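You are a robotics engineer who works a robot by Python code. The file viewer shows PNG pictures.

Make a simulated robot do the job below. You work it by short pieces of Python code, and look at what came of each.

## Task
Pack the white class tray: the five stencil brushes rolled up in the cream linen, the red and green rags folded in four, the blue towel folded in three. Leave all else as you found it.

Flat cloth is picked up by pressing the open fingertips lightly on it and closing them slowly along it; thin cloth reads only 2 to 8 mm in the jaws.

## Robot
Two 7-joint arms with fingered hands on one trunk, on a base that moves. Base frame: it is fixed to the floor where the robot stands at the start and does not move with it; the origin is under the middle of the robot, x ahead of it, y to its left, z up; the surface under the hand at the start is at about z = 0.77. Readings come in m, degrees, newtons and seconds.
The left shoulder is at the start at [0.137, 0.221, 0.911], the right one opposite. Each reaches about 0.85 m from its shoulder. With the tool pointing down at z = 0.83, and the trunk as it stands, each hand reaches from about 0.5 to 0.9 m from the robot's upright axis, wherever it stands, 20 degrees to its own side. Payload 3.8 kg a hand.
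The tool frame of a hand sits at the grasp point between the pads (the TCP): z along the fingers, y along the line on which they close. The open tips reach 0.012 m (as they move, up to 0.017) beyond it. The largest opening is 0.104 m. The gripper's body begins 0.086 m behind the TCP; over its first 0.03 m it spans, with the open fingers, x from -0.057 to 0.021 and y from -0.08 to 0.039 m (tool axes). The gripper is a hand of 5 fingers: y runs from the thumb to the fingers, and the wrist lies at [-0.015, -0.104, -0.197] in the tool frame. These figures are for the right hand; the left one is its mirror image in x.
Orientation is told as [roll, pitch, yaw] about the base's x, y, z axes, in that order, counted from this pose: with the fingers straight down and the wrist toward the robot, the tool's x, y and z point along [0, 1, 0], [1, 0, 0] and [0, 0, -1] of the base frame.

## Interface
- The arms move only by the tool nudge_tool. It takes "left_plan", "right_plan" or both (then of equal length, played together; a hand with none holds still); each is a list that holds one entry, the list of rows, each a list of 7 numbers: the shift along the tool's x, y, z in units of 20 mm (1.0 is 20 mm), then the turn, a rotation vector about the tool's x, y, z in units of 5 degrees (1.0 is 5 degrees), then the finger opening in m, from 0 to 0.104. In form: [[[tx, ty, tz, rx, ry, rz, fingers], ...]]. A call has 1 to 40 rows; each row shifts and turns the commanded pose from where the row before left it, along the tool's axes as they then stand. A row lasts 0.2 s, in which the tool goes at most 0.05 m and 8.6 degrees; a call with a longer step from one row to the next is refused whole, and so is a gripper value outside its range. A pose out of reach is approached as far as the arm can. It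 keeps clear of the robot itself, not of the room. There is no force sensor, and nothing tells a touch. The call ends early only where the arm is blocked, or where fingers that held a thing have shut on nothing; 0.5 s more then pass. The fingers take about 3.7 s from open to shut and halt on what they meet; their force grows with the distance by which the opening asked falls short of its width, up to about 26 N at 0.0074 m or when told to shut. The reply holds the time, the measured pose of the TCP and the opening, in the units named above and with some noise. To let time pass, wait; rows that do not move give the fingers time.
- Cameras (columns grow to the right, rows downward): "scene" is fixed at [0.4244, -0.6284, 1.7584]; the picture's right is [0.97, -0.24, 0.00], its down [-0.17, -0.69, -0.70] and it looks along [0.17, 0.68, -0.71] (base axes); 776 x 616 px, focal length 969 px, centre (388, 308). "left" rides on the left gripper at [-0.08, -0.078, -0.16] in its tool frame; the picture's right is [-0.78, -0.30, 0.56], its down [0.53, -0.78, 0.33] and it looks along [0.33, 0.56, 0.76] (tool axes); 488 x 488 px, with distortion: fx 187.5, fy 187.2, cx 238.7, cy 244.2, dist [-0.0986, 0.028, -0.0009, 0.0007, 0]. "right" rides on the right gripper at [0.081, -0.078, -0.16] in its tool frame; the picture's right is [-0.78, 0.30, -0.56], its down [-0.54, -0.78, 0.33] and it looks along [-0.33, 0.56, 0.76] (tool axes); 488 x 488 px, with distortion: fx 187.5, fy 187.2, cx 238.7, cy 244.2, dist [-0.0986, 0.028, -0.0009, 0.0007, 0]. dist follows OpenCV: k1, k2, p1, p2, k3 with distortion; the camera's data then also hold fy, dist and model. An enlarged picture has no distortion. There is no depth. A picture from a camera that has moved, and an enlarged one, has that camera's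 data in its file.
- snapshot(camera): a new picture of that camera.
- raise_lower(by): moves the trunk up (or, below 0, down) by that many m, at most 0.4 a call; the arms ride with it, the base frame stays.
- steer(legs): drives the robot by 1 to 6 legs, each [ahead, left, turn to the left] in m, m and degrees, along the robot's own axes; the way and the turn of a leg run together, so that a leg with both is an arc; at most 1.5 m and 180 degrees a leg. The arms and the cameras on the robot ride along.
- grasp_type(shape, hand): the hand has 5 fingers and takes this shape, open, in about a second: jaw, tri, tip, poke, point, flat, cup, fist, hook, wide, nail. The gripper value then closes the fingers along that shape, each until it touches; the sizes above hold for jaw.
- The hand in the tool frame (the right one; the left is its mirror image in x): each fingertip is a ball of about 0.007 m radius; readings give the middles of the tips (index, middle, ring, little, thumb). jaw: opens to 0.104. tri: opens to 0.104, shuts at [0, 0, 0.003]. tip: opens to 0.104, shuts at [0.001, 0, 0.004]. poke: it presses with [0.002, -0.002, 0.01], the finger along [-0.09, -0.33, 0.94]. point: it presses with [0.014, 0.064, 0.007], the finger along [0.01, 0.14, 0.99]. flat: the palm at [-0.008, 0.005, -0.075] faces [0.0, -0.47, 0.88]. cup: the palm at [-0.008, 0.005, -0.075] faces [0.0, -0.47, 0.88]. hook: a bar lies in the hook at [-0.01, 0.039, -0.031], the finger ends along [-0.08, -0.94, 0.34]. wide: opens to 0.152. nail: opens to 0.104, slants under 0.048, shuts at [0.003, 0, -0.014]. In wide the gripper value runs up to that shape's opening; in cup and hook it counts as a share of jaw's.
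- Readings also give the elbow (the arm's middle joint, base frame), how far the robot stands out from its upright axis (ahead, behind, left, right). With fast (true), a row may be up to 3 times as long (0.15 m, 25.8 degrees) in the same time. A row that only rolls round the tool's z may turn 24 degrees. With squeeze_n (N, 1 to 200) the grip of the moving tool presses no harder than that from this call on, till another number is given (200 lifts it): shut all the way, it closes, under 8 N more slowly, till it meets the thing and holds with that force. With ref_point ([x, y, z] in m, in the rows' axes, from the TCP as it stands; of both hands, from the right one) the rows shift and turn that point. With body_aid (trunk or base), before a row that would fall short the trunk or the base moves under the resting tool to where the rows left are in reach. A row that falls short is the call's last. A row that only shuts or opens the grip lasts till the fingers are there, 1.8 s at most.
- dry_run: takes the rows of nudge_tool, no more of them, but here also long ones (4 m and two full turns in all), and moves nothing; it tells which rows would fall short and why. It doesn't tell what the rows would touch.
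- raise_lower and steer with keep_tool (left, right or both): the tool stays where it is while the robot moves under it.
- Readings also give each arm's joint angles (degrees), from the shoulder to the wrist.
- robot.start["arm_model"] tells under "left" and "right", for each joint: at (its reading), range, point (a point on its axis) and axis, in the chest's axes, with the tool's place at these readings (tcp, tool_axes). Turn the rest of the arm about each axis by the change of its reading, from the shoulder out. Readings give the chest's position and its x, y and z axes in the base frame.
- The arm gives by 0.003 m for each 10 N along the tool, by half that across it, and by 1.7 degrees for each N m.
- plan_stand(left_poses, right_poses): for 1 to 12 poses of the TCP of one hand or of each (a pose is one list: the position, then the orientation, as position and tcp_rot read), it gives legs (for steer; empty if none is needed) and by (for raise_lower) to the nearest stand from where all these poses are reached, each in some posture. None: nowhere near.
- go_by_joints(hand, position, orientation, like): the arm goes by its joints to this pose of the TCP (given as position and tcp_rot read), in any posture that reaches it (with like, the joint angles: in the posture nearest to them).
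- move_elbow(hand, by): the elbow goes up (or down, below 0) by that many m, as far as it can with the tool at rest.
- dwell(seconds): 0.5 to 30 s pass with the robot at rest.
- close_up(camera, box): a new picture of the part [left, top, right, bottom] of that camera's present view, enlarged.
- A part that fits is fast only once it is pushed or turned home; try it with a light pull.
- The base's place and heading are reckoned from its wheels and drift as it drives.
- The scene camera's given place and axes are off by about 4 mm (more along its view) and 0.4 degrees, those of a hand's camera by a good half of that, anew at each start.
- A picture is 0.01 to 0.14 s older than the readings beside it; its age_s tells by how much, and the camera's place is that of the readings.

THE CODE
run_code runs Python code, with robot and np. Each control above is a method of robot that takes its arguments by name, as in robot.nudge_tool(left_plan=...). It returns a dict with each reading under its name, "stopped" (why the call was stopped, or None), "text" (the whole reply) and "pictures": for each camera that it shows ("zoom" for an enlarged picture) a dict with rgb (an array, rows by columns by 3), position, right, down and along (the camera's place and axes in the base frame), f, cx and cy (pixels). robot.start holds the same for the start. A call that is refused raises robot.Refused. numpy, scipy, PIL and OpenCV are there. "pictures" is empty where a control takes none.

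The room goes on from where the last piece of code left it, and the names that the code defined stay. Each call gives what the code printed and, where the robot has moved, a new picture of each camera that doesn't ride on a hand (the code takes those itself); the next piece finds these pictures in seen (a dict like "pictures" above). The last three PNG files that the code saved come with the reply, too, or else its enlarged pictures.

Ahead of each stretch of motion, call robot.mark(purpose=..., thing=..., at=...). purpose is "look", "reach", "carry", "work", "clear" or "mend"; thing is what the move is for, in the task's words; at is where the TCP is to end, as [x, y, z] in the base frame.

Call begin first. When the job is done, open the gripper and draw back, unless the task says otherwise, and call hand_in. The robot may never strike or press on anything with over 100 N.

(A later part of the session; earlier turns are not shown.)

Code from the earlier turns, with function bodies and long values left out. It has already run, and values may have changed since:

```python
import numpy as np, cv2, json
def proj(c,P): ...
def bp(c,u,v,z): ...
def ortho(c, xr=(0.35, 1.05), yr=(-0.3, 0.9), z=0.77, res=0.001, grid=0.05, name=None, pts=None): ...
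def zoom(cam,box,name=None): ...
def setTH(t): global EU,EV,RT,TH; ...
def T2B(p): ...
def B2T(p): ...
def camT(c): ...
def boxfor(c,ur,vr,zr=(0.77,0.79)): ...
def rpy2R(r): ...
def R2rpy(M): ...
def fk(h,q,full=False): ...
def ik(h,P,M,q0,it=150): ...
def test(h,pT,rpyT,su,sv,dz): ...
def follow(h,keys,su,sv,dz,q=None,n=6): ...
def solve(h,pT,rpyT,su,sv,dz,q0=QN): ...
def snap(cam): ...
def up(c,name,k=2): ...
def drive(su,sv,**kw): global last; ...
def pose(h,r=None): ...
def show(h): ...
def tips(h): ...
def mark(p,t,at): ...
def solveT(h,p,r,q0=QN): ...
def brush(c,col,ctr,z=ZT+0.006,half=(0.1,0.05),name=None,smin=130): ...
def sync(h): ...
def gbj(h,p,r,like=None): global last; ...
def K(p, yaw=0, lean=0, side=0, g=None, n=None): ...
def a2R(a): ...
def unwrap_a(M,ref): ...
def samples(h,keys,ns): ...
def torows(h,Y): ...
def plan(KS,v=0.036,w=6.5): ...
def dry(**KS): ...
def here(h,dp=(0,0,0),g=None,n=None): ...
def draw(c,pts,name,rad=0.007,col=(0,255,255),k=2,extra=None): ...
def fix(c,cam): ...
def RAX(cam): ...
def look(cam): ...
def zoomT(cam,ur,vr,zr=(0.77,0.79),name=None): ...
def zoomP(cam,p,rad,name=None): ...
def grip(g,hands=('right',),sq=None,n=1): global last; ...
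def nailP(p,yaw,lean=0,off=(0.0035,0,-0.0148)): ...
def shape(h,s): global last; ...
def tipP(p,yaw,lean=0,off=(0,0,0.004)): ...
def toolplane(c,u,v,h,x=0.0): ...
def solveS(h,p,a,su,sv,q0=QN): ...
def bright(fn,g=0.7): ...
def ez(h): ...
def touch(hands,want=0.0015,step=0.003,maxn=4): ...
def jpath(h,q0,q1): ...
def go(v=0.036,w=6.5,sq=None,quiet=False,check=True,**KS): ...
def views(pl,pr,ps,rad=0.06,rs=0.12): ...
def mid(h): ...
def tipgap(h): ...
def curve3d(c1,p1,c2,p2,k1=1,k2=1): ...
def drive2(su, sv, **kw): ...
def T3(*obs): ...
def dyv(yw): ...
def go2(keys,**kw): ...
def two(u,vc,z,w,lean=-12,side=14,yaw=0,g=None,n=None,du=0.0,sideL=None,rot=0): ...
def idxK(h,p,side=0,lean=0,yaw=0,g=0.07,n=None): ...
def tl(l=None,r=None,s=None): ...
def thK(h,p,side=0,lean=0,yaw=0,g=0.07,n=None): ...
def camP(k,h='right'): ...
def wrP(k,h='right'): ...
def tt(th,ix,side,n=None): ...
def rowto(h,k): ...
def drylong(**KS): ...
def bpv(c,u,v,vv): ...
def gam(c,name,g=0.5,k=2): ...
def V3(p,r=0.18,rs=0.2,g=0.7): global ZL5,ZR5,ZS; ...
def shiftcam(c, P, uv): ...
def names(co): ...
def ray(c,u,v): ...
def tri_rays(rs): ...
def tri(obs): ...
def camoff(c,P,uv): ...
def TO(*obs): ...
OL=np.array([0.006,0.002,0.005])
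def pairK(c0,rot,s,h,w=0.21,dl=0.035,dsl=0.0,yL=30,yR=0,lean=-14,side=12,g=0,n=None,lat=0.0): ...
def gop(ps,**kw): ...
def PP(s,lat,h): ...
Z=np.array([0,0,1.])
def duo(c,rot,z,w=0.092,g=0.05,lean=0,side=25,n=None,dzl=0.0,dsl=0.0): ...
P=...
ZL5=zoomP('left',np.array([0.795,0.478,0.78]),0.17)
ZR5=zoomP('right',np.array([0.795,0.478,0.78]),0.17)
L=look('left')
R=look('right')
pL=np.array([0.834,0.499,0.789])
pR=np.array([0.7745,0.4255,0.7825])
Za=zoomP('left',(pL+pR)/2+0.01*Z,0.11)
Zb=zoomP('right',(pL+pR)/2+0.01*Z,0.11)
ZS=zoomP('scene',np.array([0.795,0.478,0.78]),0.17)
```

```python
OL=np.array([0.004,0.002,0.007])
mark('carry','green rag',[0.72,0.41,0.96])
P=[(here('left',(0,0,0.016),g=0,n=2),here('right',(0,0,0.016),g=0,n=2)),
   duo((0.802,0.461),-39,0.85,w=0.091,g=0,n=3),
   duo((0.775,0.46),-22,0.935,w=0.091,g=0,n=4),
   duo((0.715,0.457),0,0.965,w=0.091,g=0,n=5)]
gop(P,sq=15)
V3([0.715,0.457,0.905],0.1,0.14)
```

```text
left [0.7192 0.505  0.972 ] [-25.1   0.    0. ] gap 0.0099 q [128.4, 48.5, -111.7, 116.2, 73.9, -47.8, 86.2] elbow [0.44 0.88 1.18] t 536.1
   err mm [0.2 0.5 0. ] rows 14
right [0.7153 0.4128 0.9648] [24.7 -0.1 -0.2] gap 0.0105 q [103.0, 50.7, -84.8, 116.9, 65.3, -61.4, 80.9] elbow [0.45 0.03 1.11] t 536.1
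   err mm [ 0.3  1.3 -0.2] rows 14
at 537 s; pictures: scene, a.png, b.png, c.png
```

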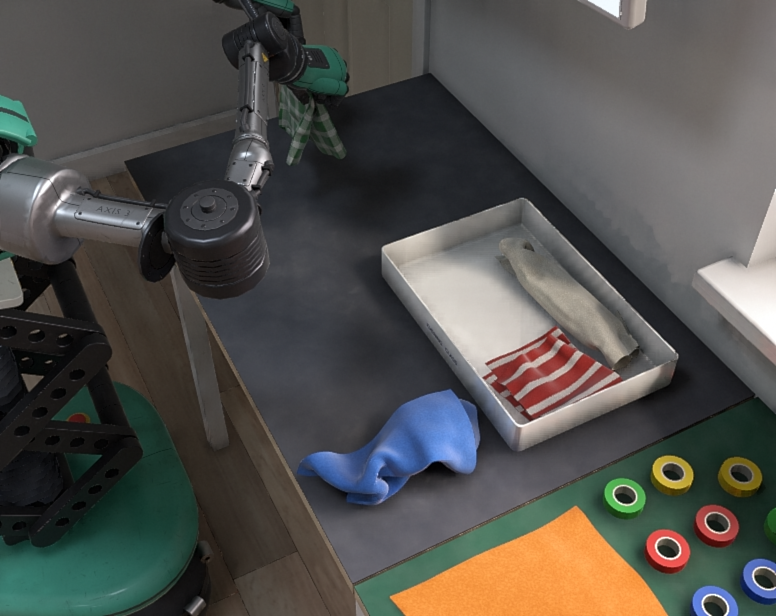

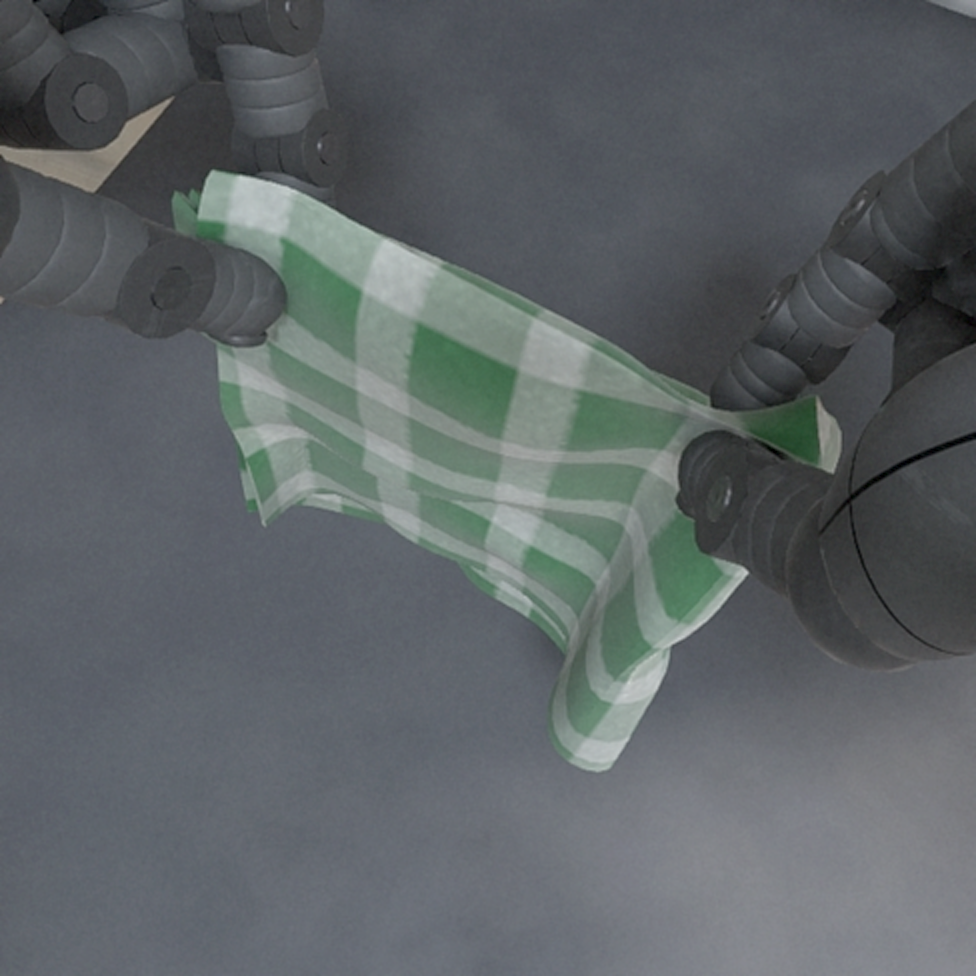

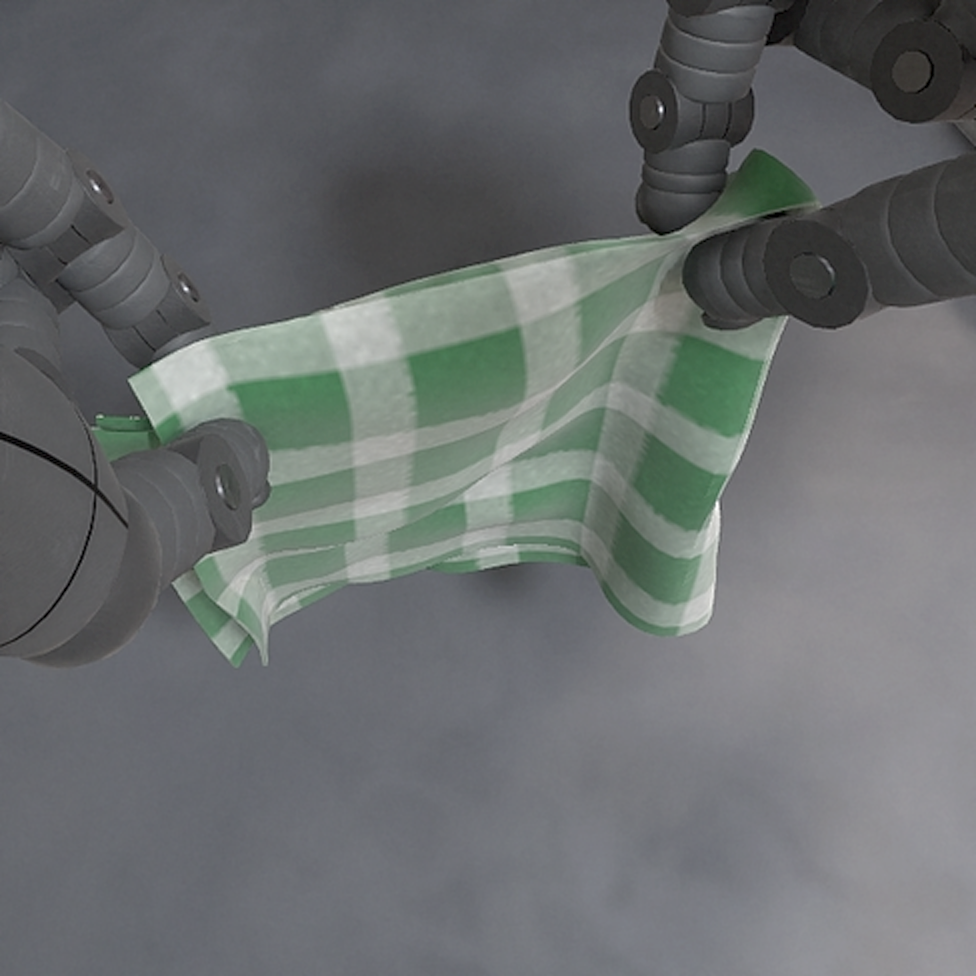

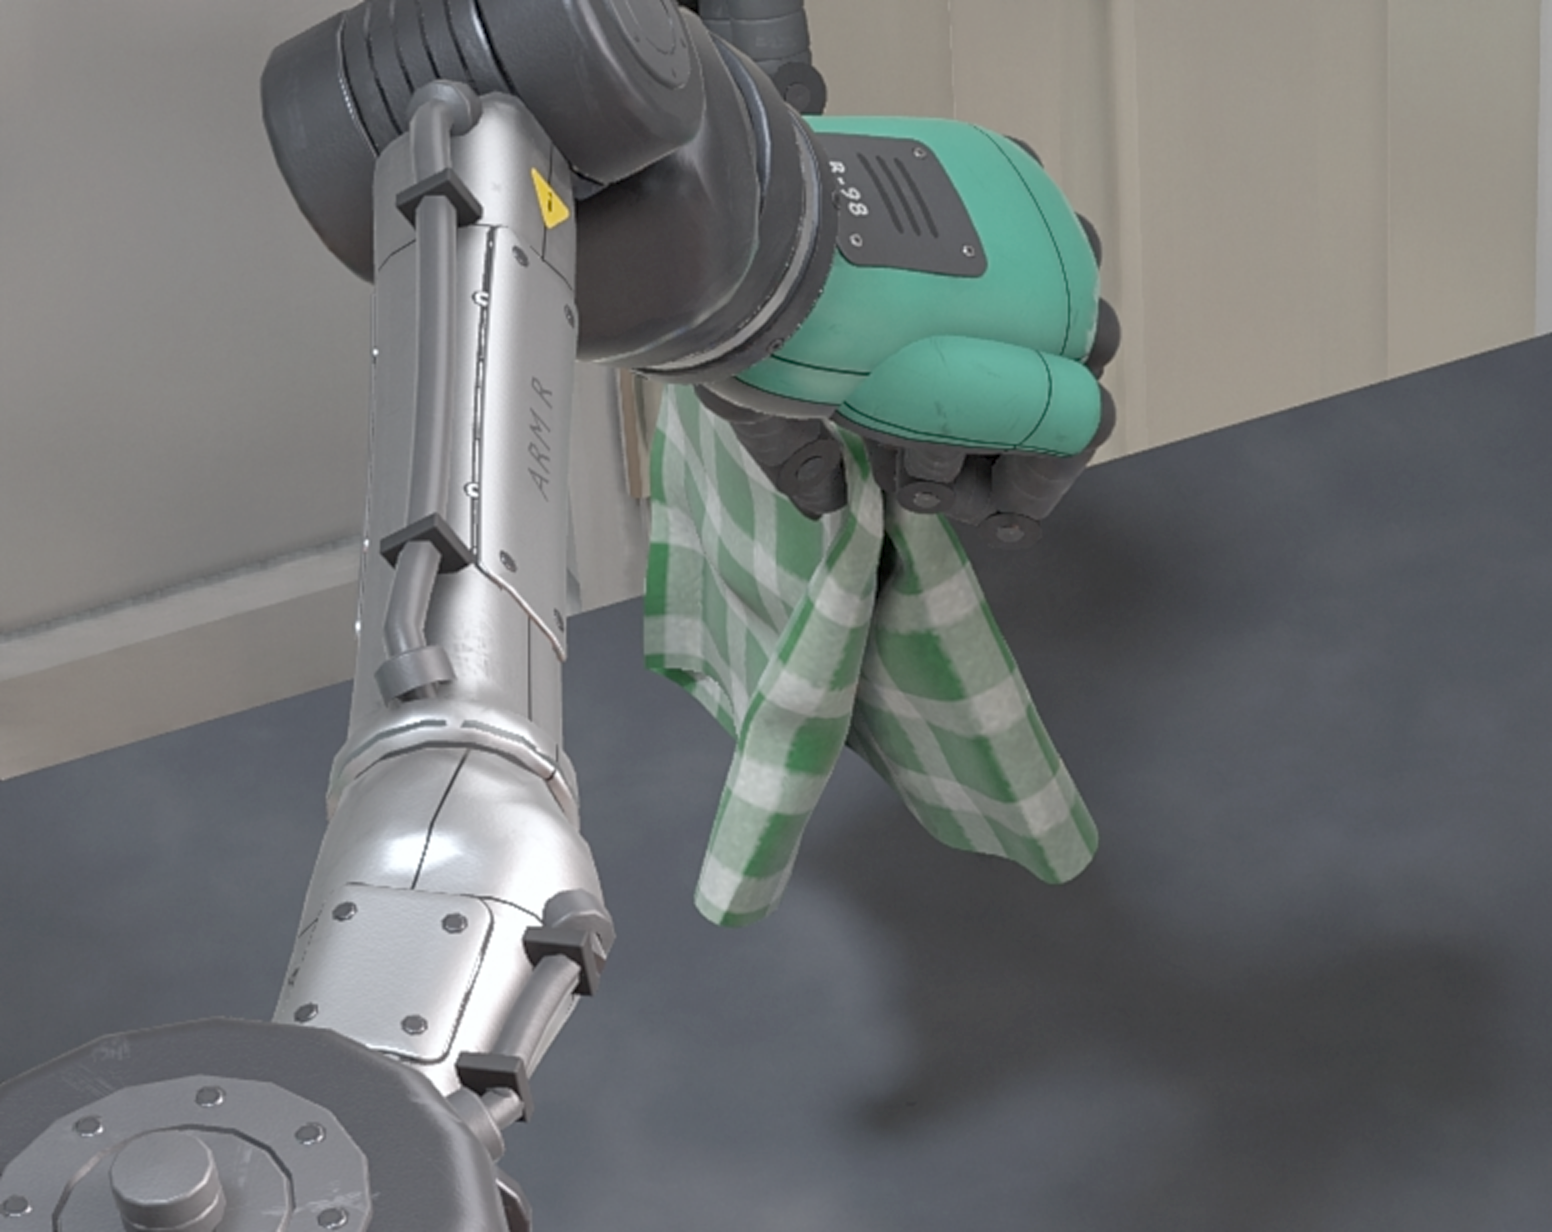

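```python
mark('carry','green rag',[0.715,0.055,0.965])
drive2(0.18,0.10)
for h in ['left','right']: show(h)
L=look('left'); R=look('right'); S=look('scene')
o=ortho(R,(0.68,1.02),(-0.18,0.26),z=0.772,res=0.00045,name='a.png')
o=ortho(L,(0.68,1.02),(-0.18,0.26),z=0.778,res=0.00045,name='b.png')
ZS=zoomP('scene',np.array([0.78,0.06,0.84]),0.22); gam(ZS,'c.png',0.8,2)
```

```text
drive None [0.181 0.105 0.   ] 12.8
left [0.7197 0.1474 0.9724] [-25.    0.1  -0.4] gap 0.0099 q [128.4, 48.6, -111.7, 116.1, 74.3, -47.8, 85.8] elbow [0.45 0.52 1.18] t 540.0
right [0.7154 0.055  0.9651] [24.8  0.  -0.5] gap 0.0105 q [103.0, 50.6, -84.8, 116.9, 65.3, -61.5, 81.0] elbow [ 0.45 -0.33  1.11] t 540.0
at 540 s; pictures: scene, a.png, b.png, c.png
```

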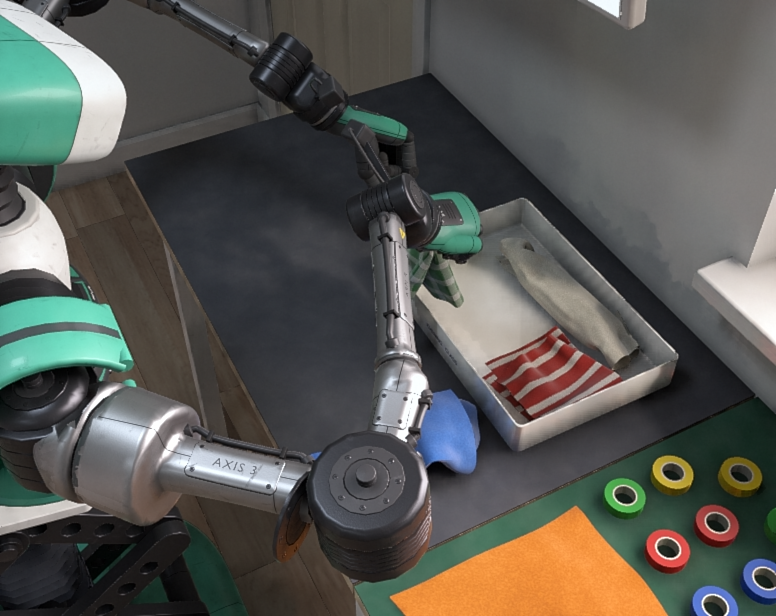

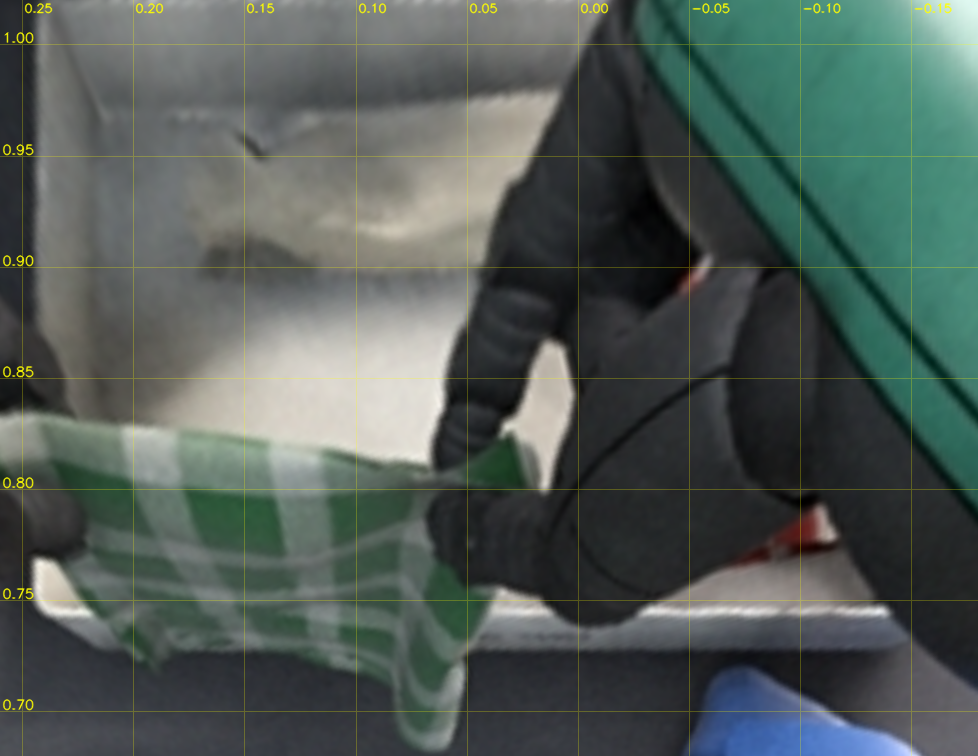

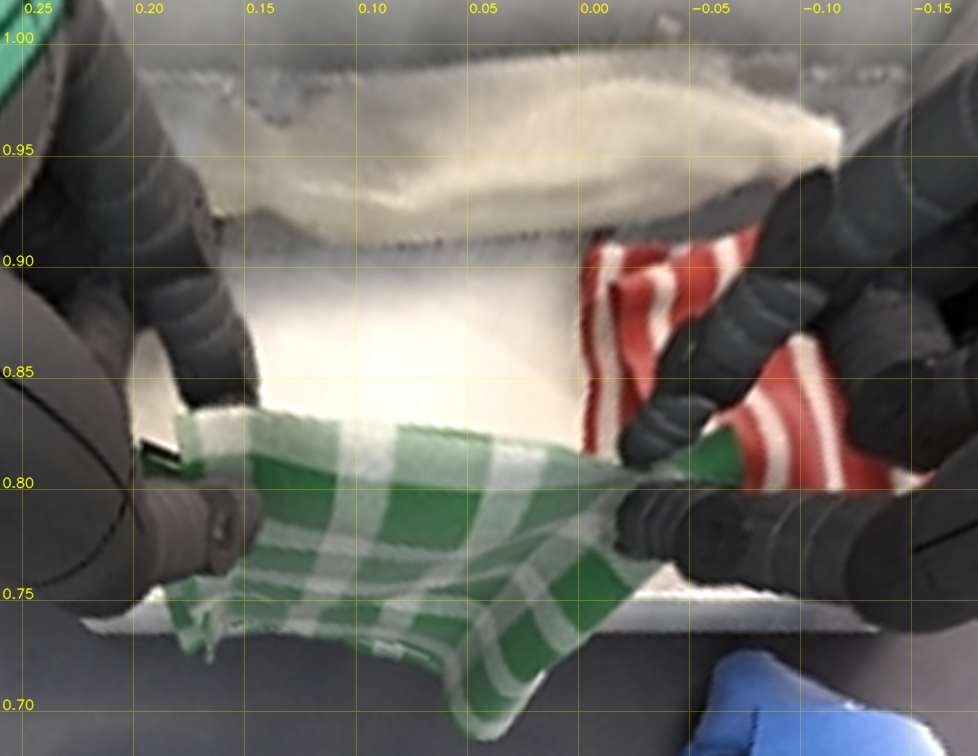

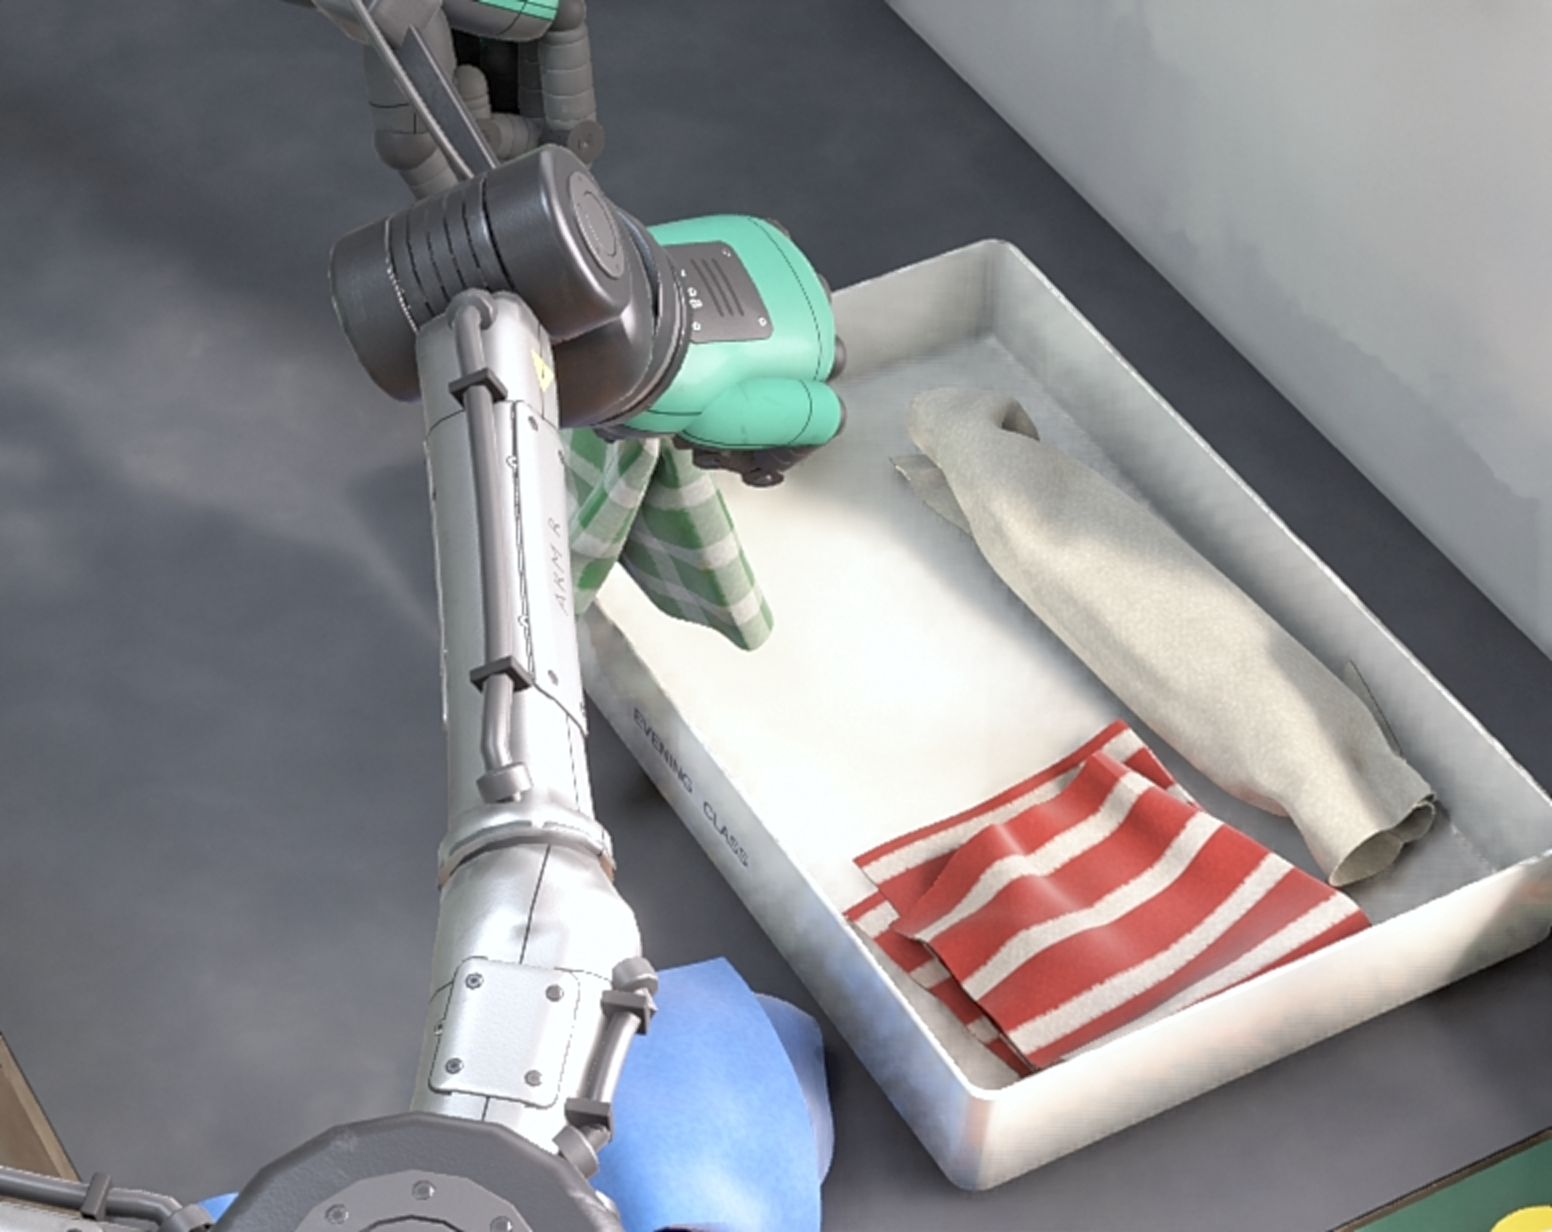

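```python
mark('carry','green rag',[0.85,0.033,0.81])
kw=dict(w=0.091,g=0)
P=[duo((0.672,0.092),0,0.947,n=2,**kw),duo((0.672,0.082),0,0.902,n=2,**kw),duo((0.765,0.078),0,0.878,n=4,**kw),duo((0.822,0.078),0,0.845,n=3,**kw),duo((0.848,0.078),0,0.815,n=3,**kw)]
gop(P,sq=15)
V3([0.81,0.08,0.79],0.1,0.14,g=0.9)
```

```text
left [0.8521 0.1262 0.8224] [-24.9   0.   -0.1] gap 0.0099 q [107.0, 27.0, -116.1, 77.7, 73.3, -29.0, 75.7] elbow [0.52 0.43 1.11] t 543.6
   err mm [0.1 0.7 0.4] rows 14
right [0.8476 0.0332 0.8145] [24.9 -0.1  0.1] gap 0.0085 q [89.4, 36.1, -90.7, 79.9, 65.5, -39.1, 61.1] elbow [ 0.49 -0.27  1.04] t 543.6
   err mm [-0.4  0.7 -0.5] rows 14
at 544 s; pictures: scene, a.png, b.png, c.png
```

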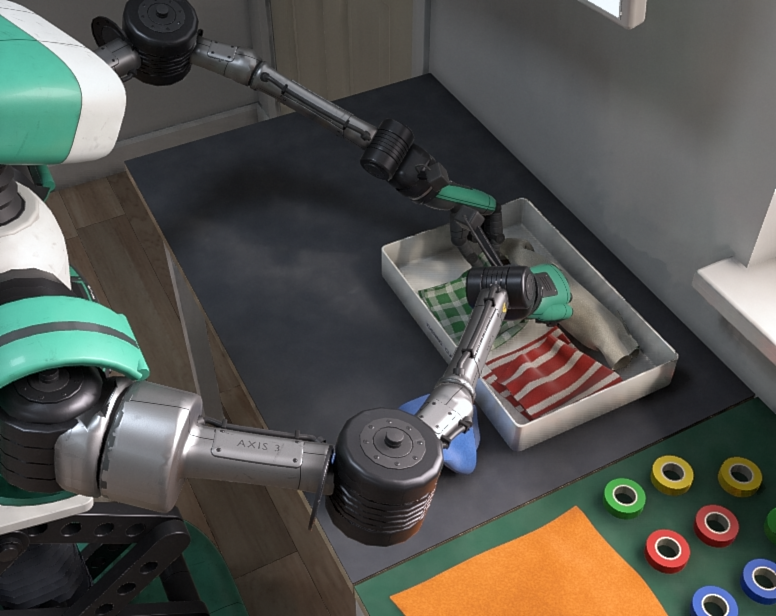

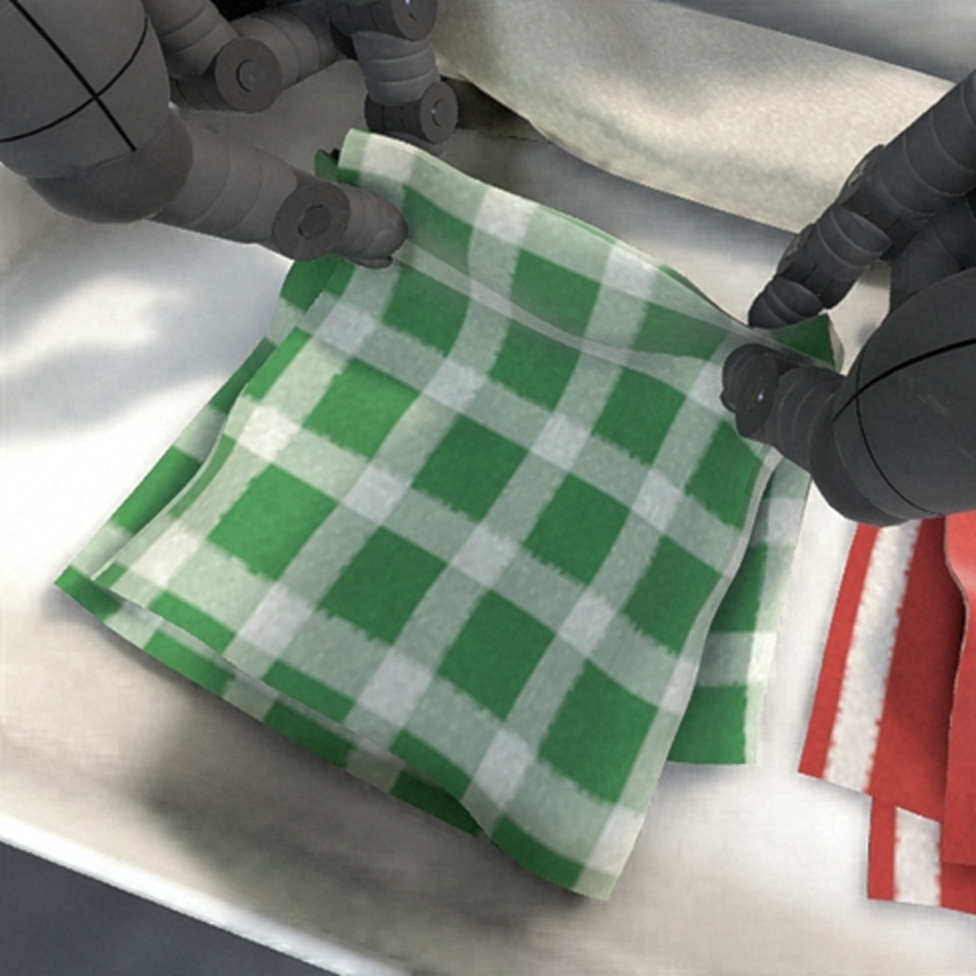

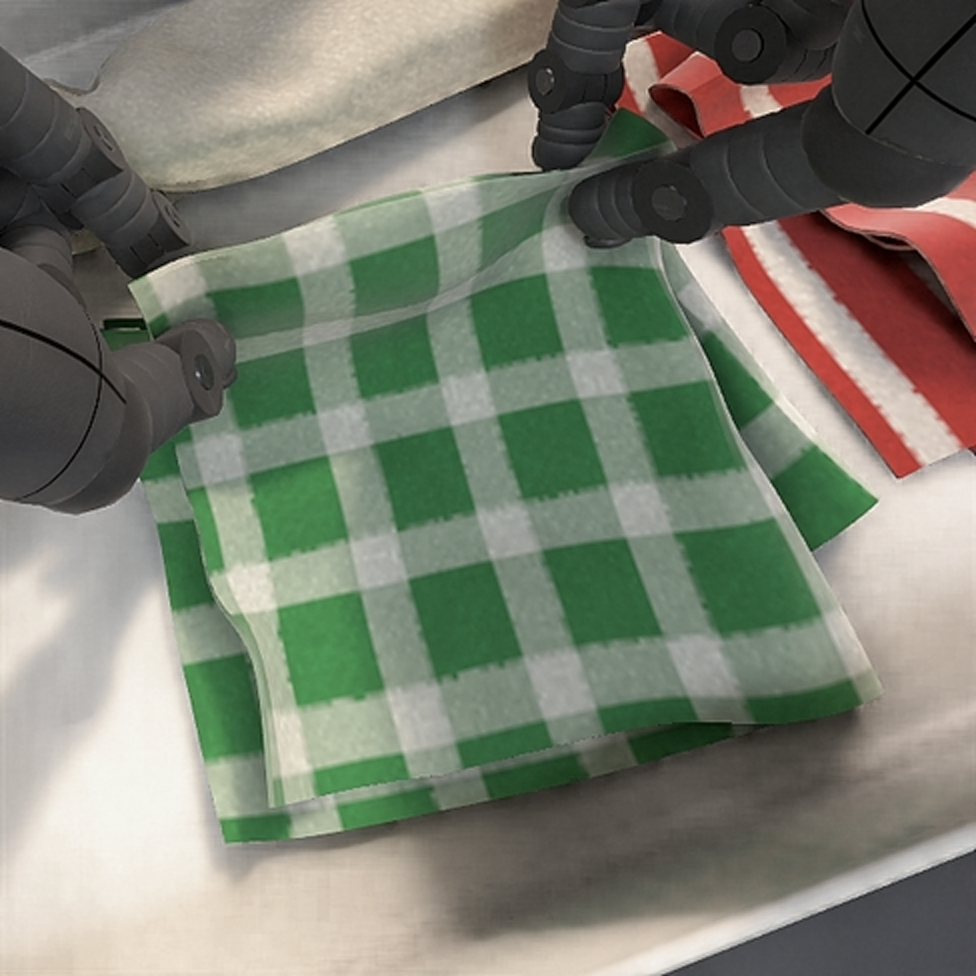

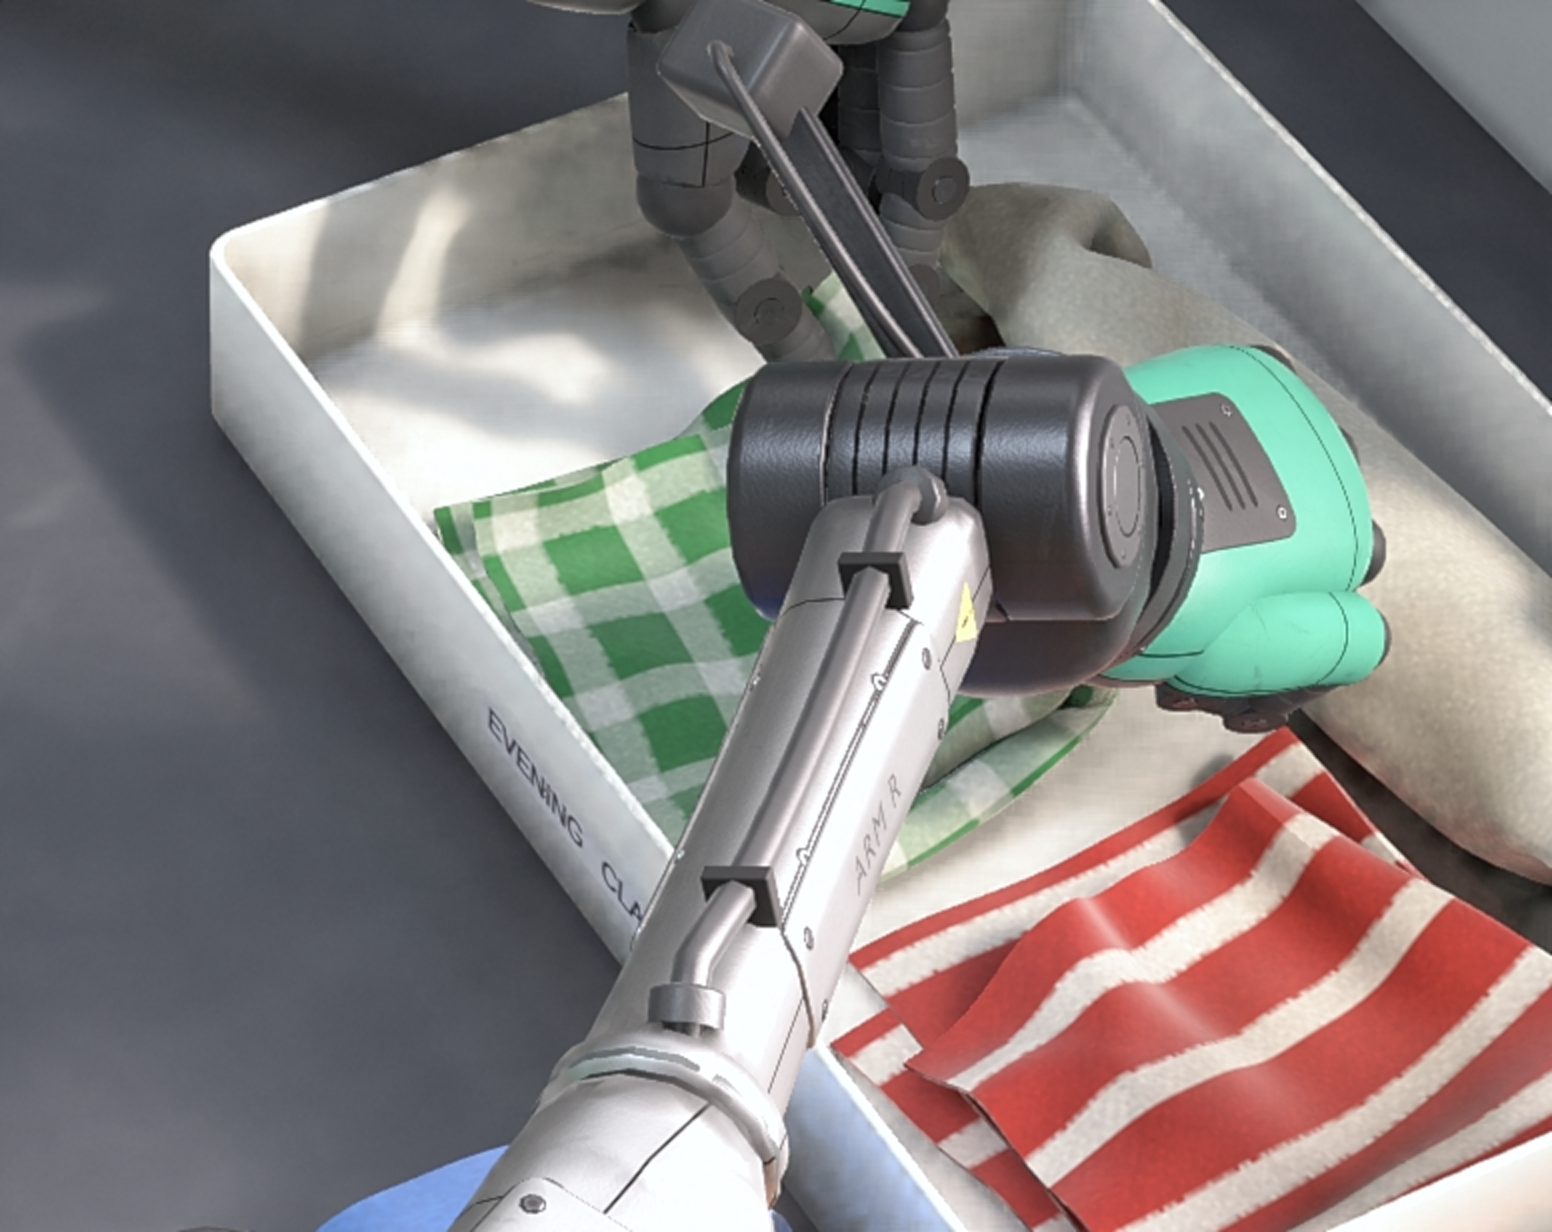

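```python
print('top R',T3((ZR5,608,897,2),(ZL5,883,692,2)),'low R',T3((ZR5,757,765,2),(ZL5,878,500,2)),'top L',T3((ZR5,55,582,2),(ZL5,225,843,2)))
gop([duo((0.853,0.079),0,0.793,lean=6,n=3,**kw)],sq=15)
V3([0.81,0.08,0.785],0.1,0.14,g=0.9)
```

```text
top R (array([0.747 , 0.0294, 0.7911]), array([0.0007, 0.0007])) low R (array([0.7744, 0.0102, 0.7952]), array([0.0013, 0.0013])) top L (array([0.7607, 0.1561, 0.7795]), array([0.0007, 0.0007]))
left [0.8571 0.1271 0.8003] [-25.    5.7   0.3] gap 0.0099 q [103.7, 23.4, -115.0, 69.1, 87.4, -31.0, 62.9] elbow [0.53 0.41 1.1 ] t 545.3
   err mm [0.1 0.6 0.3] rows 3
right [0.8526 0.0337 0.7936] [24.9  6.   0.1] gap 0.0085 q [89.1, 31.5, -91.4, 70.9, 76.0, -41.1, 52.6] elbow [ 0.5  -0.25  1.04] t 545.3
   err mm [-0.4  0.2  0.6] rows 3
at 545 s; pictures: scene, a.png, b.png, c.png
```

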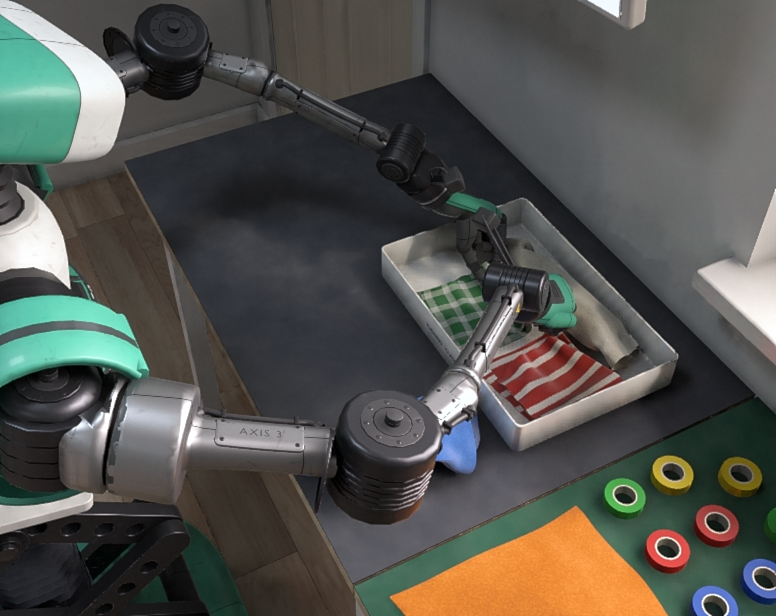

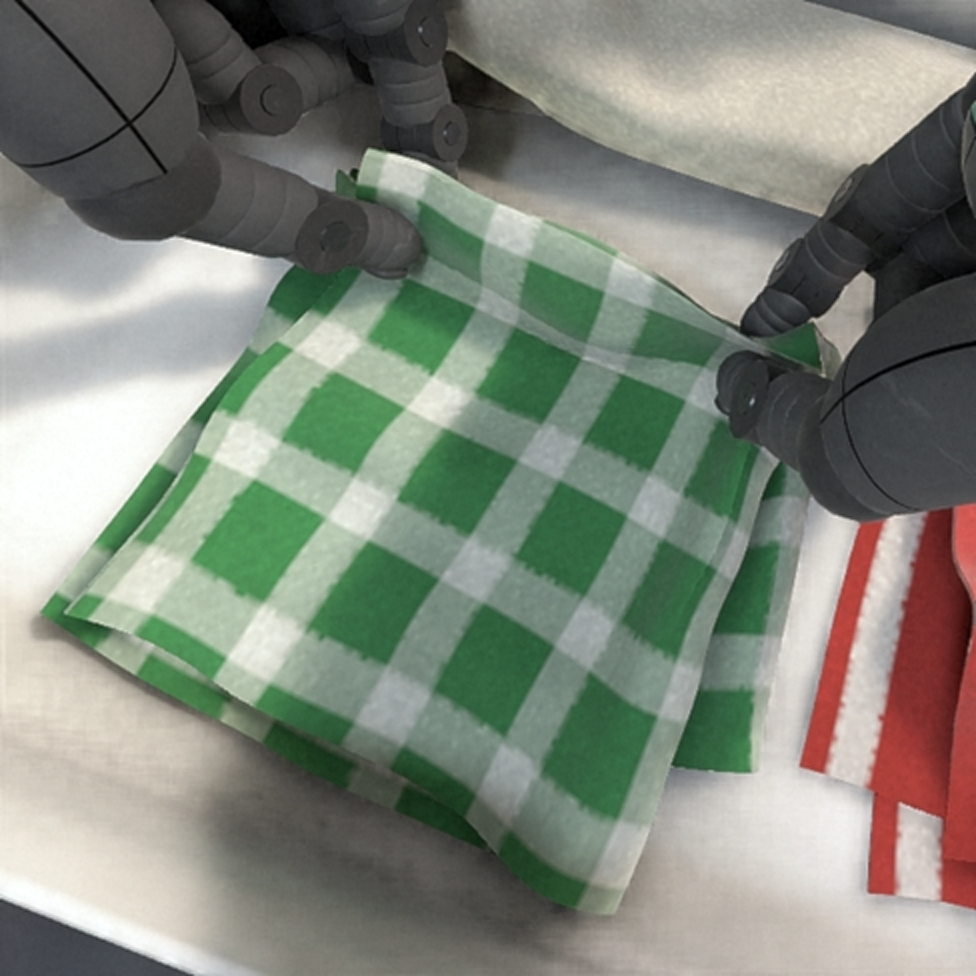

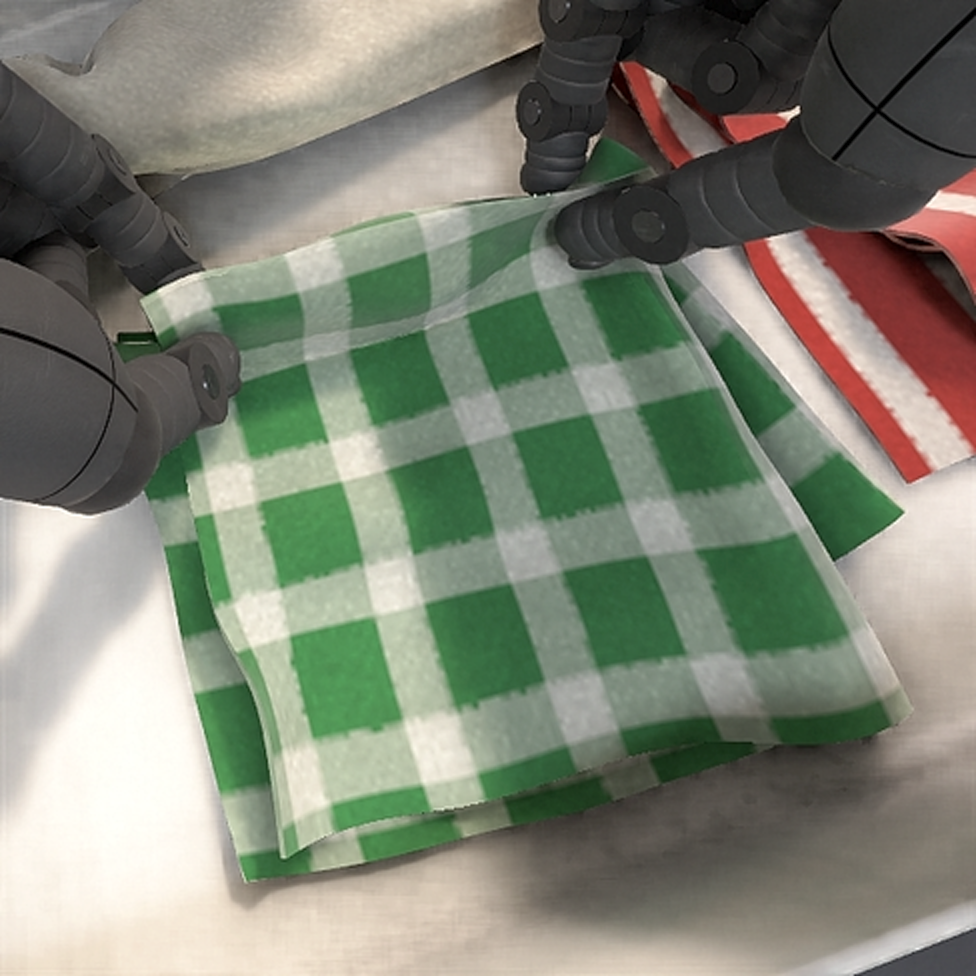

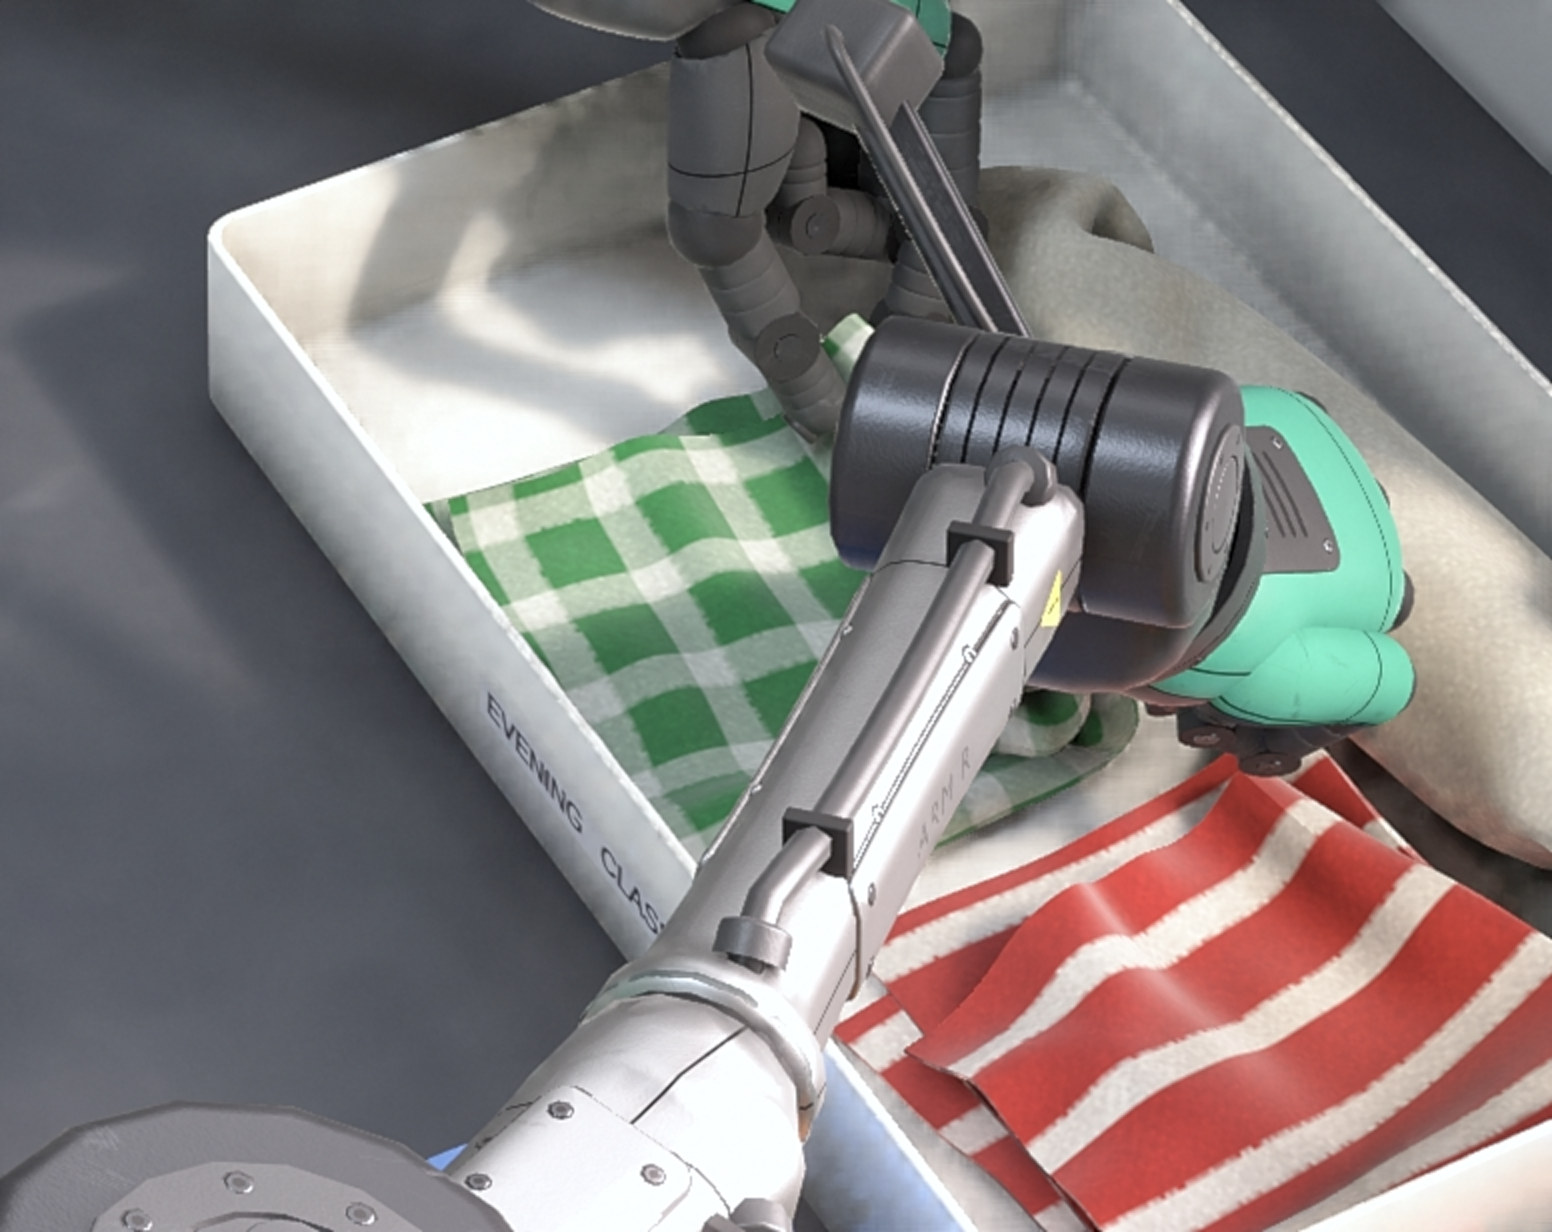

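```python
mark('clear','green rag',[0.86,0.02,0.88])
tL=tips('left')[4]; tR=tips('right')[4]; print(tL,tR)
U=np.array([1.,0,0]); Vv=np.array([0,1.,0])
kl=[thK('left',tL+0.001*Z,-25,-2,0,0.02,n=4),thK('left',tL+0.02*U+0.006*Z,-25,-12,0,0.024,n=3),thK('left',tL+0.0*U+0.08*Z+0.01*Vv,-22,-12,0,0.035,n=4)]
kr=[thK('right',tR+0.001*Z,25,-2,0,0.02,n=4),thK('right',tR+0.02*U+0.008*Z,25,-12,0,0.024,n=3),thK('right',tR+0.0*U+0.08*Z-0.02*Vv,22,-12,0,0.035,n=4)]
go(left=kl,right=kr,sq=200)
V3([0.82,0.05,0.785],0.13,0.16,g=0.9)
```

```text
[0.85025443 0.12766056 0.8000558 ] [0.84536437 0.03683711 0.79337299]
left [0.8737 0.1397 0.8872] [-22.2 -11.8   0. ] gap 0.035 q [113.2, 30.3, -116.4, 84.2, 55.1, -30.3, 88.6] elbow [0.51 0.45 1.14] t 548.0
   err mm [-0.5  1.  -0.8] rows 11
right [0.869  0.016  0.8811] [ 22.1 -11.9   0.2] gap 0.0337 q [93.3, 40.5, -89.3, 86.6, 53.2, -38.5, 67.1] elbow [ 0.48 -0.29  1.06] t 548.0
   err mm [-0.3  0.3 -0.2] rows 11
at 548 s; pictures: scene, a.png, b.png, c.png
```

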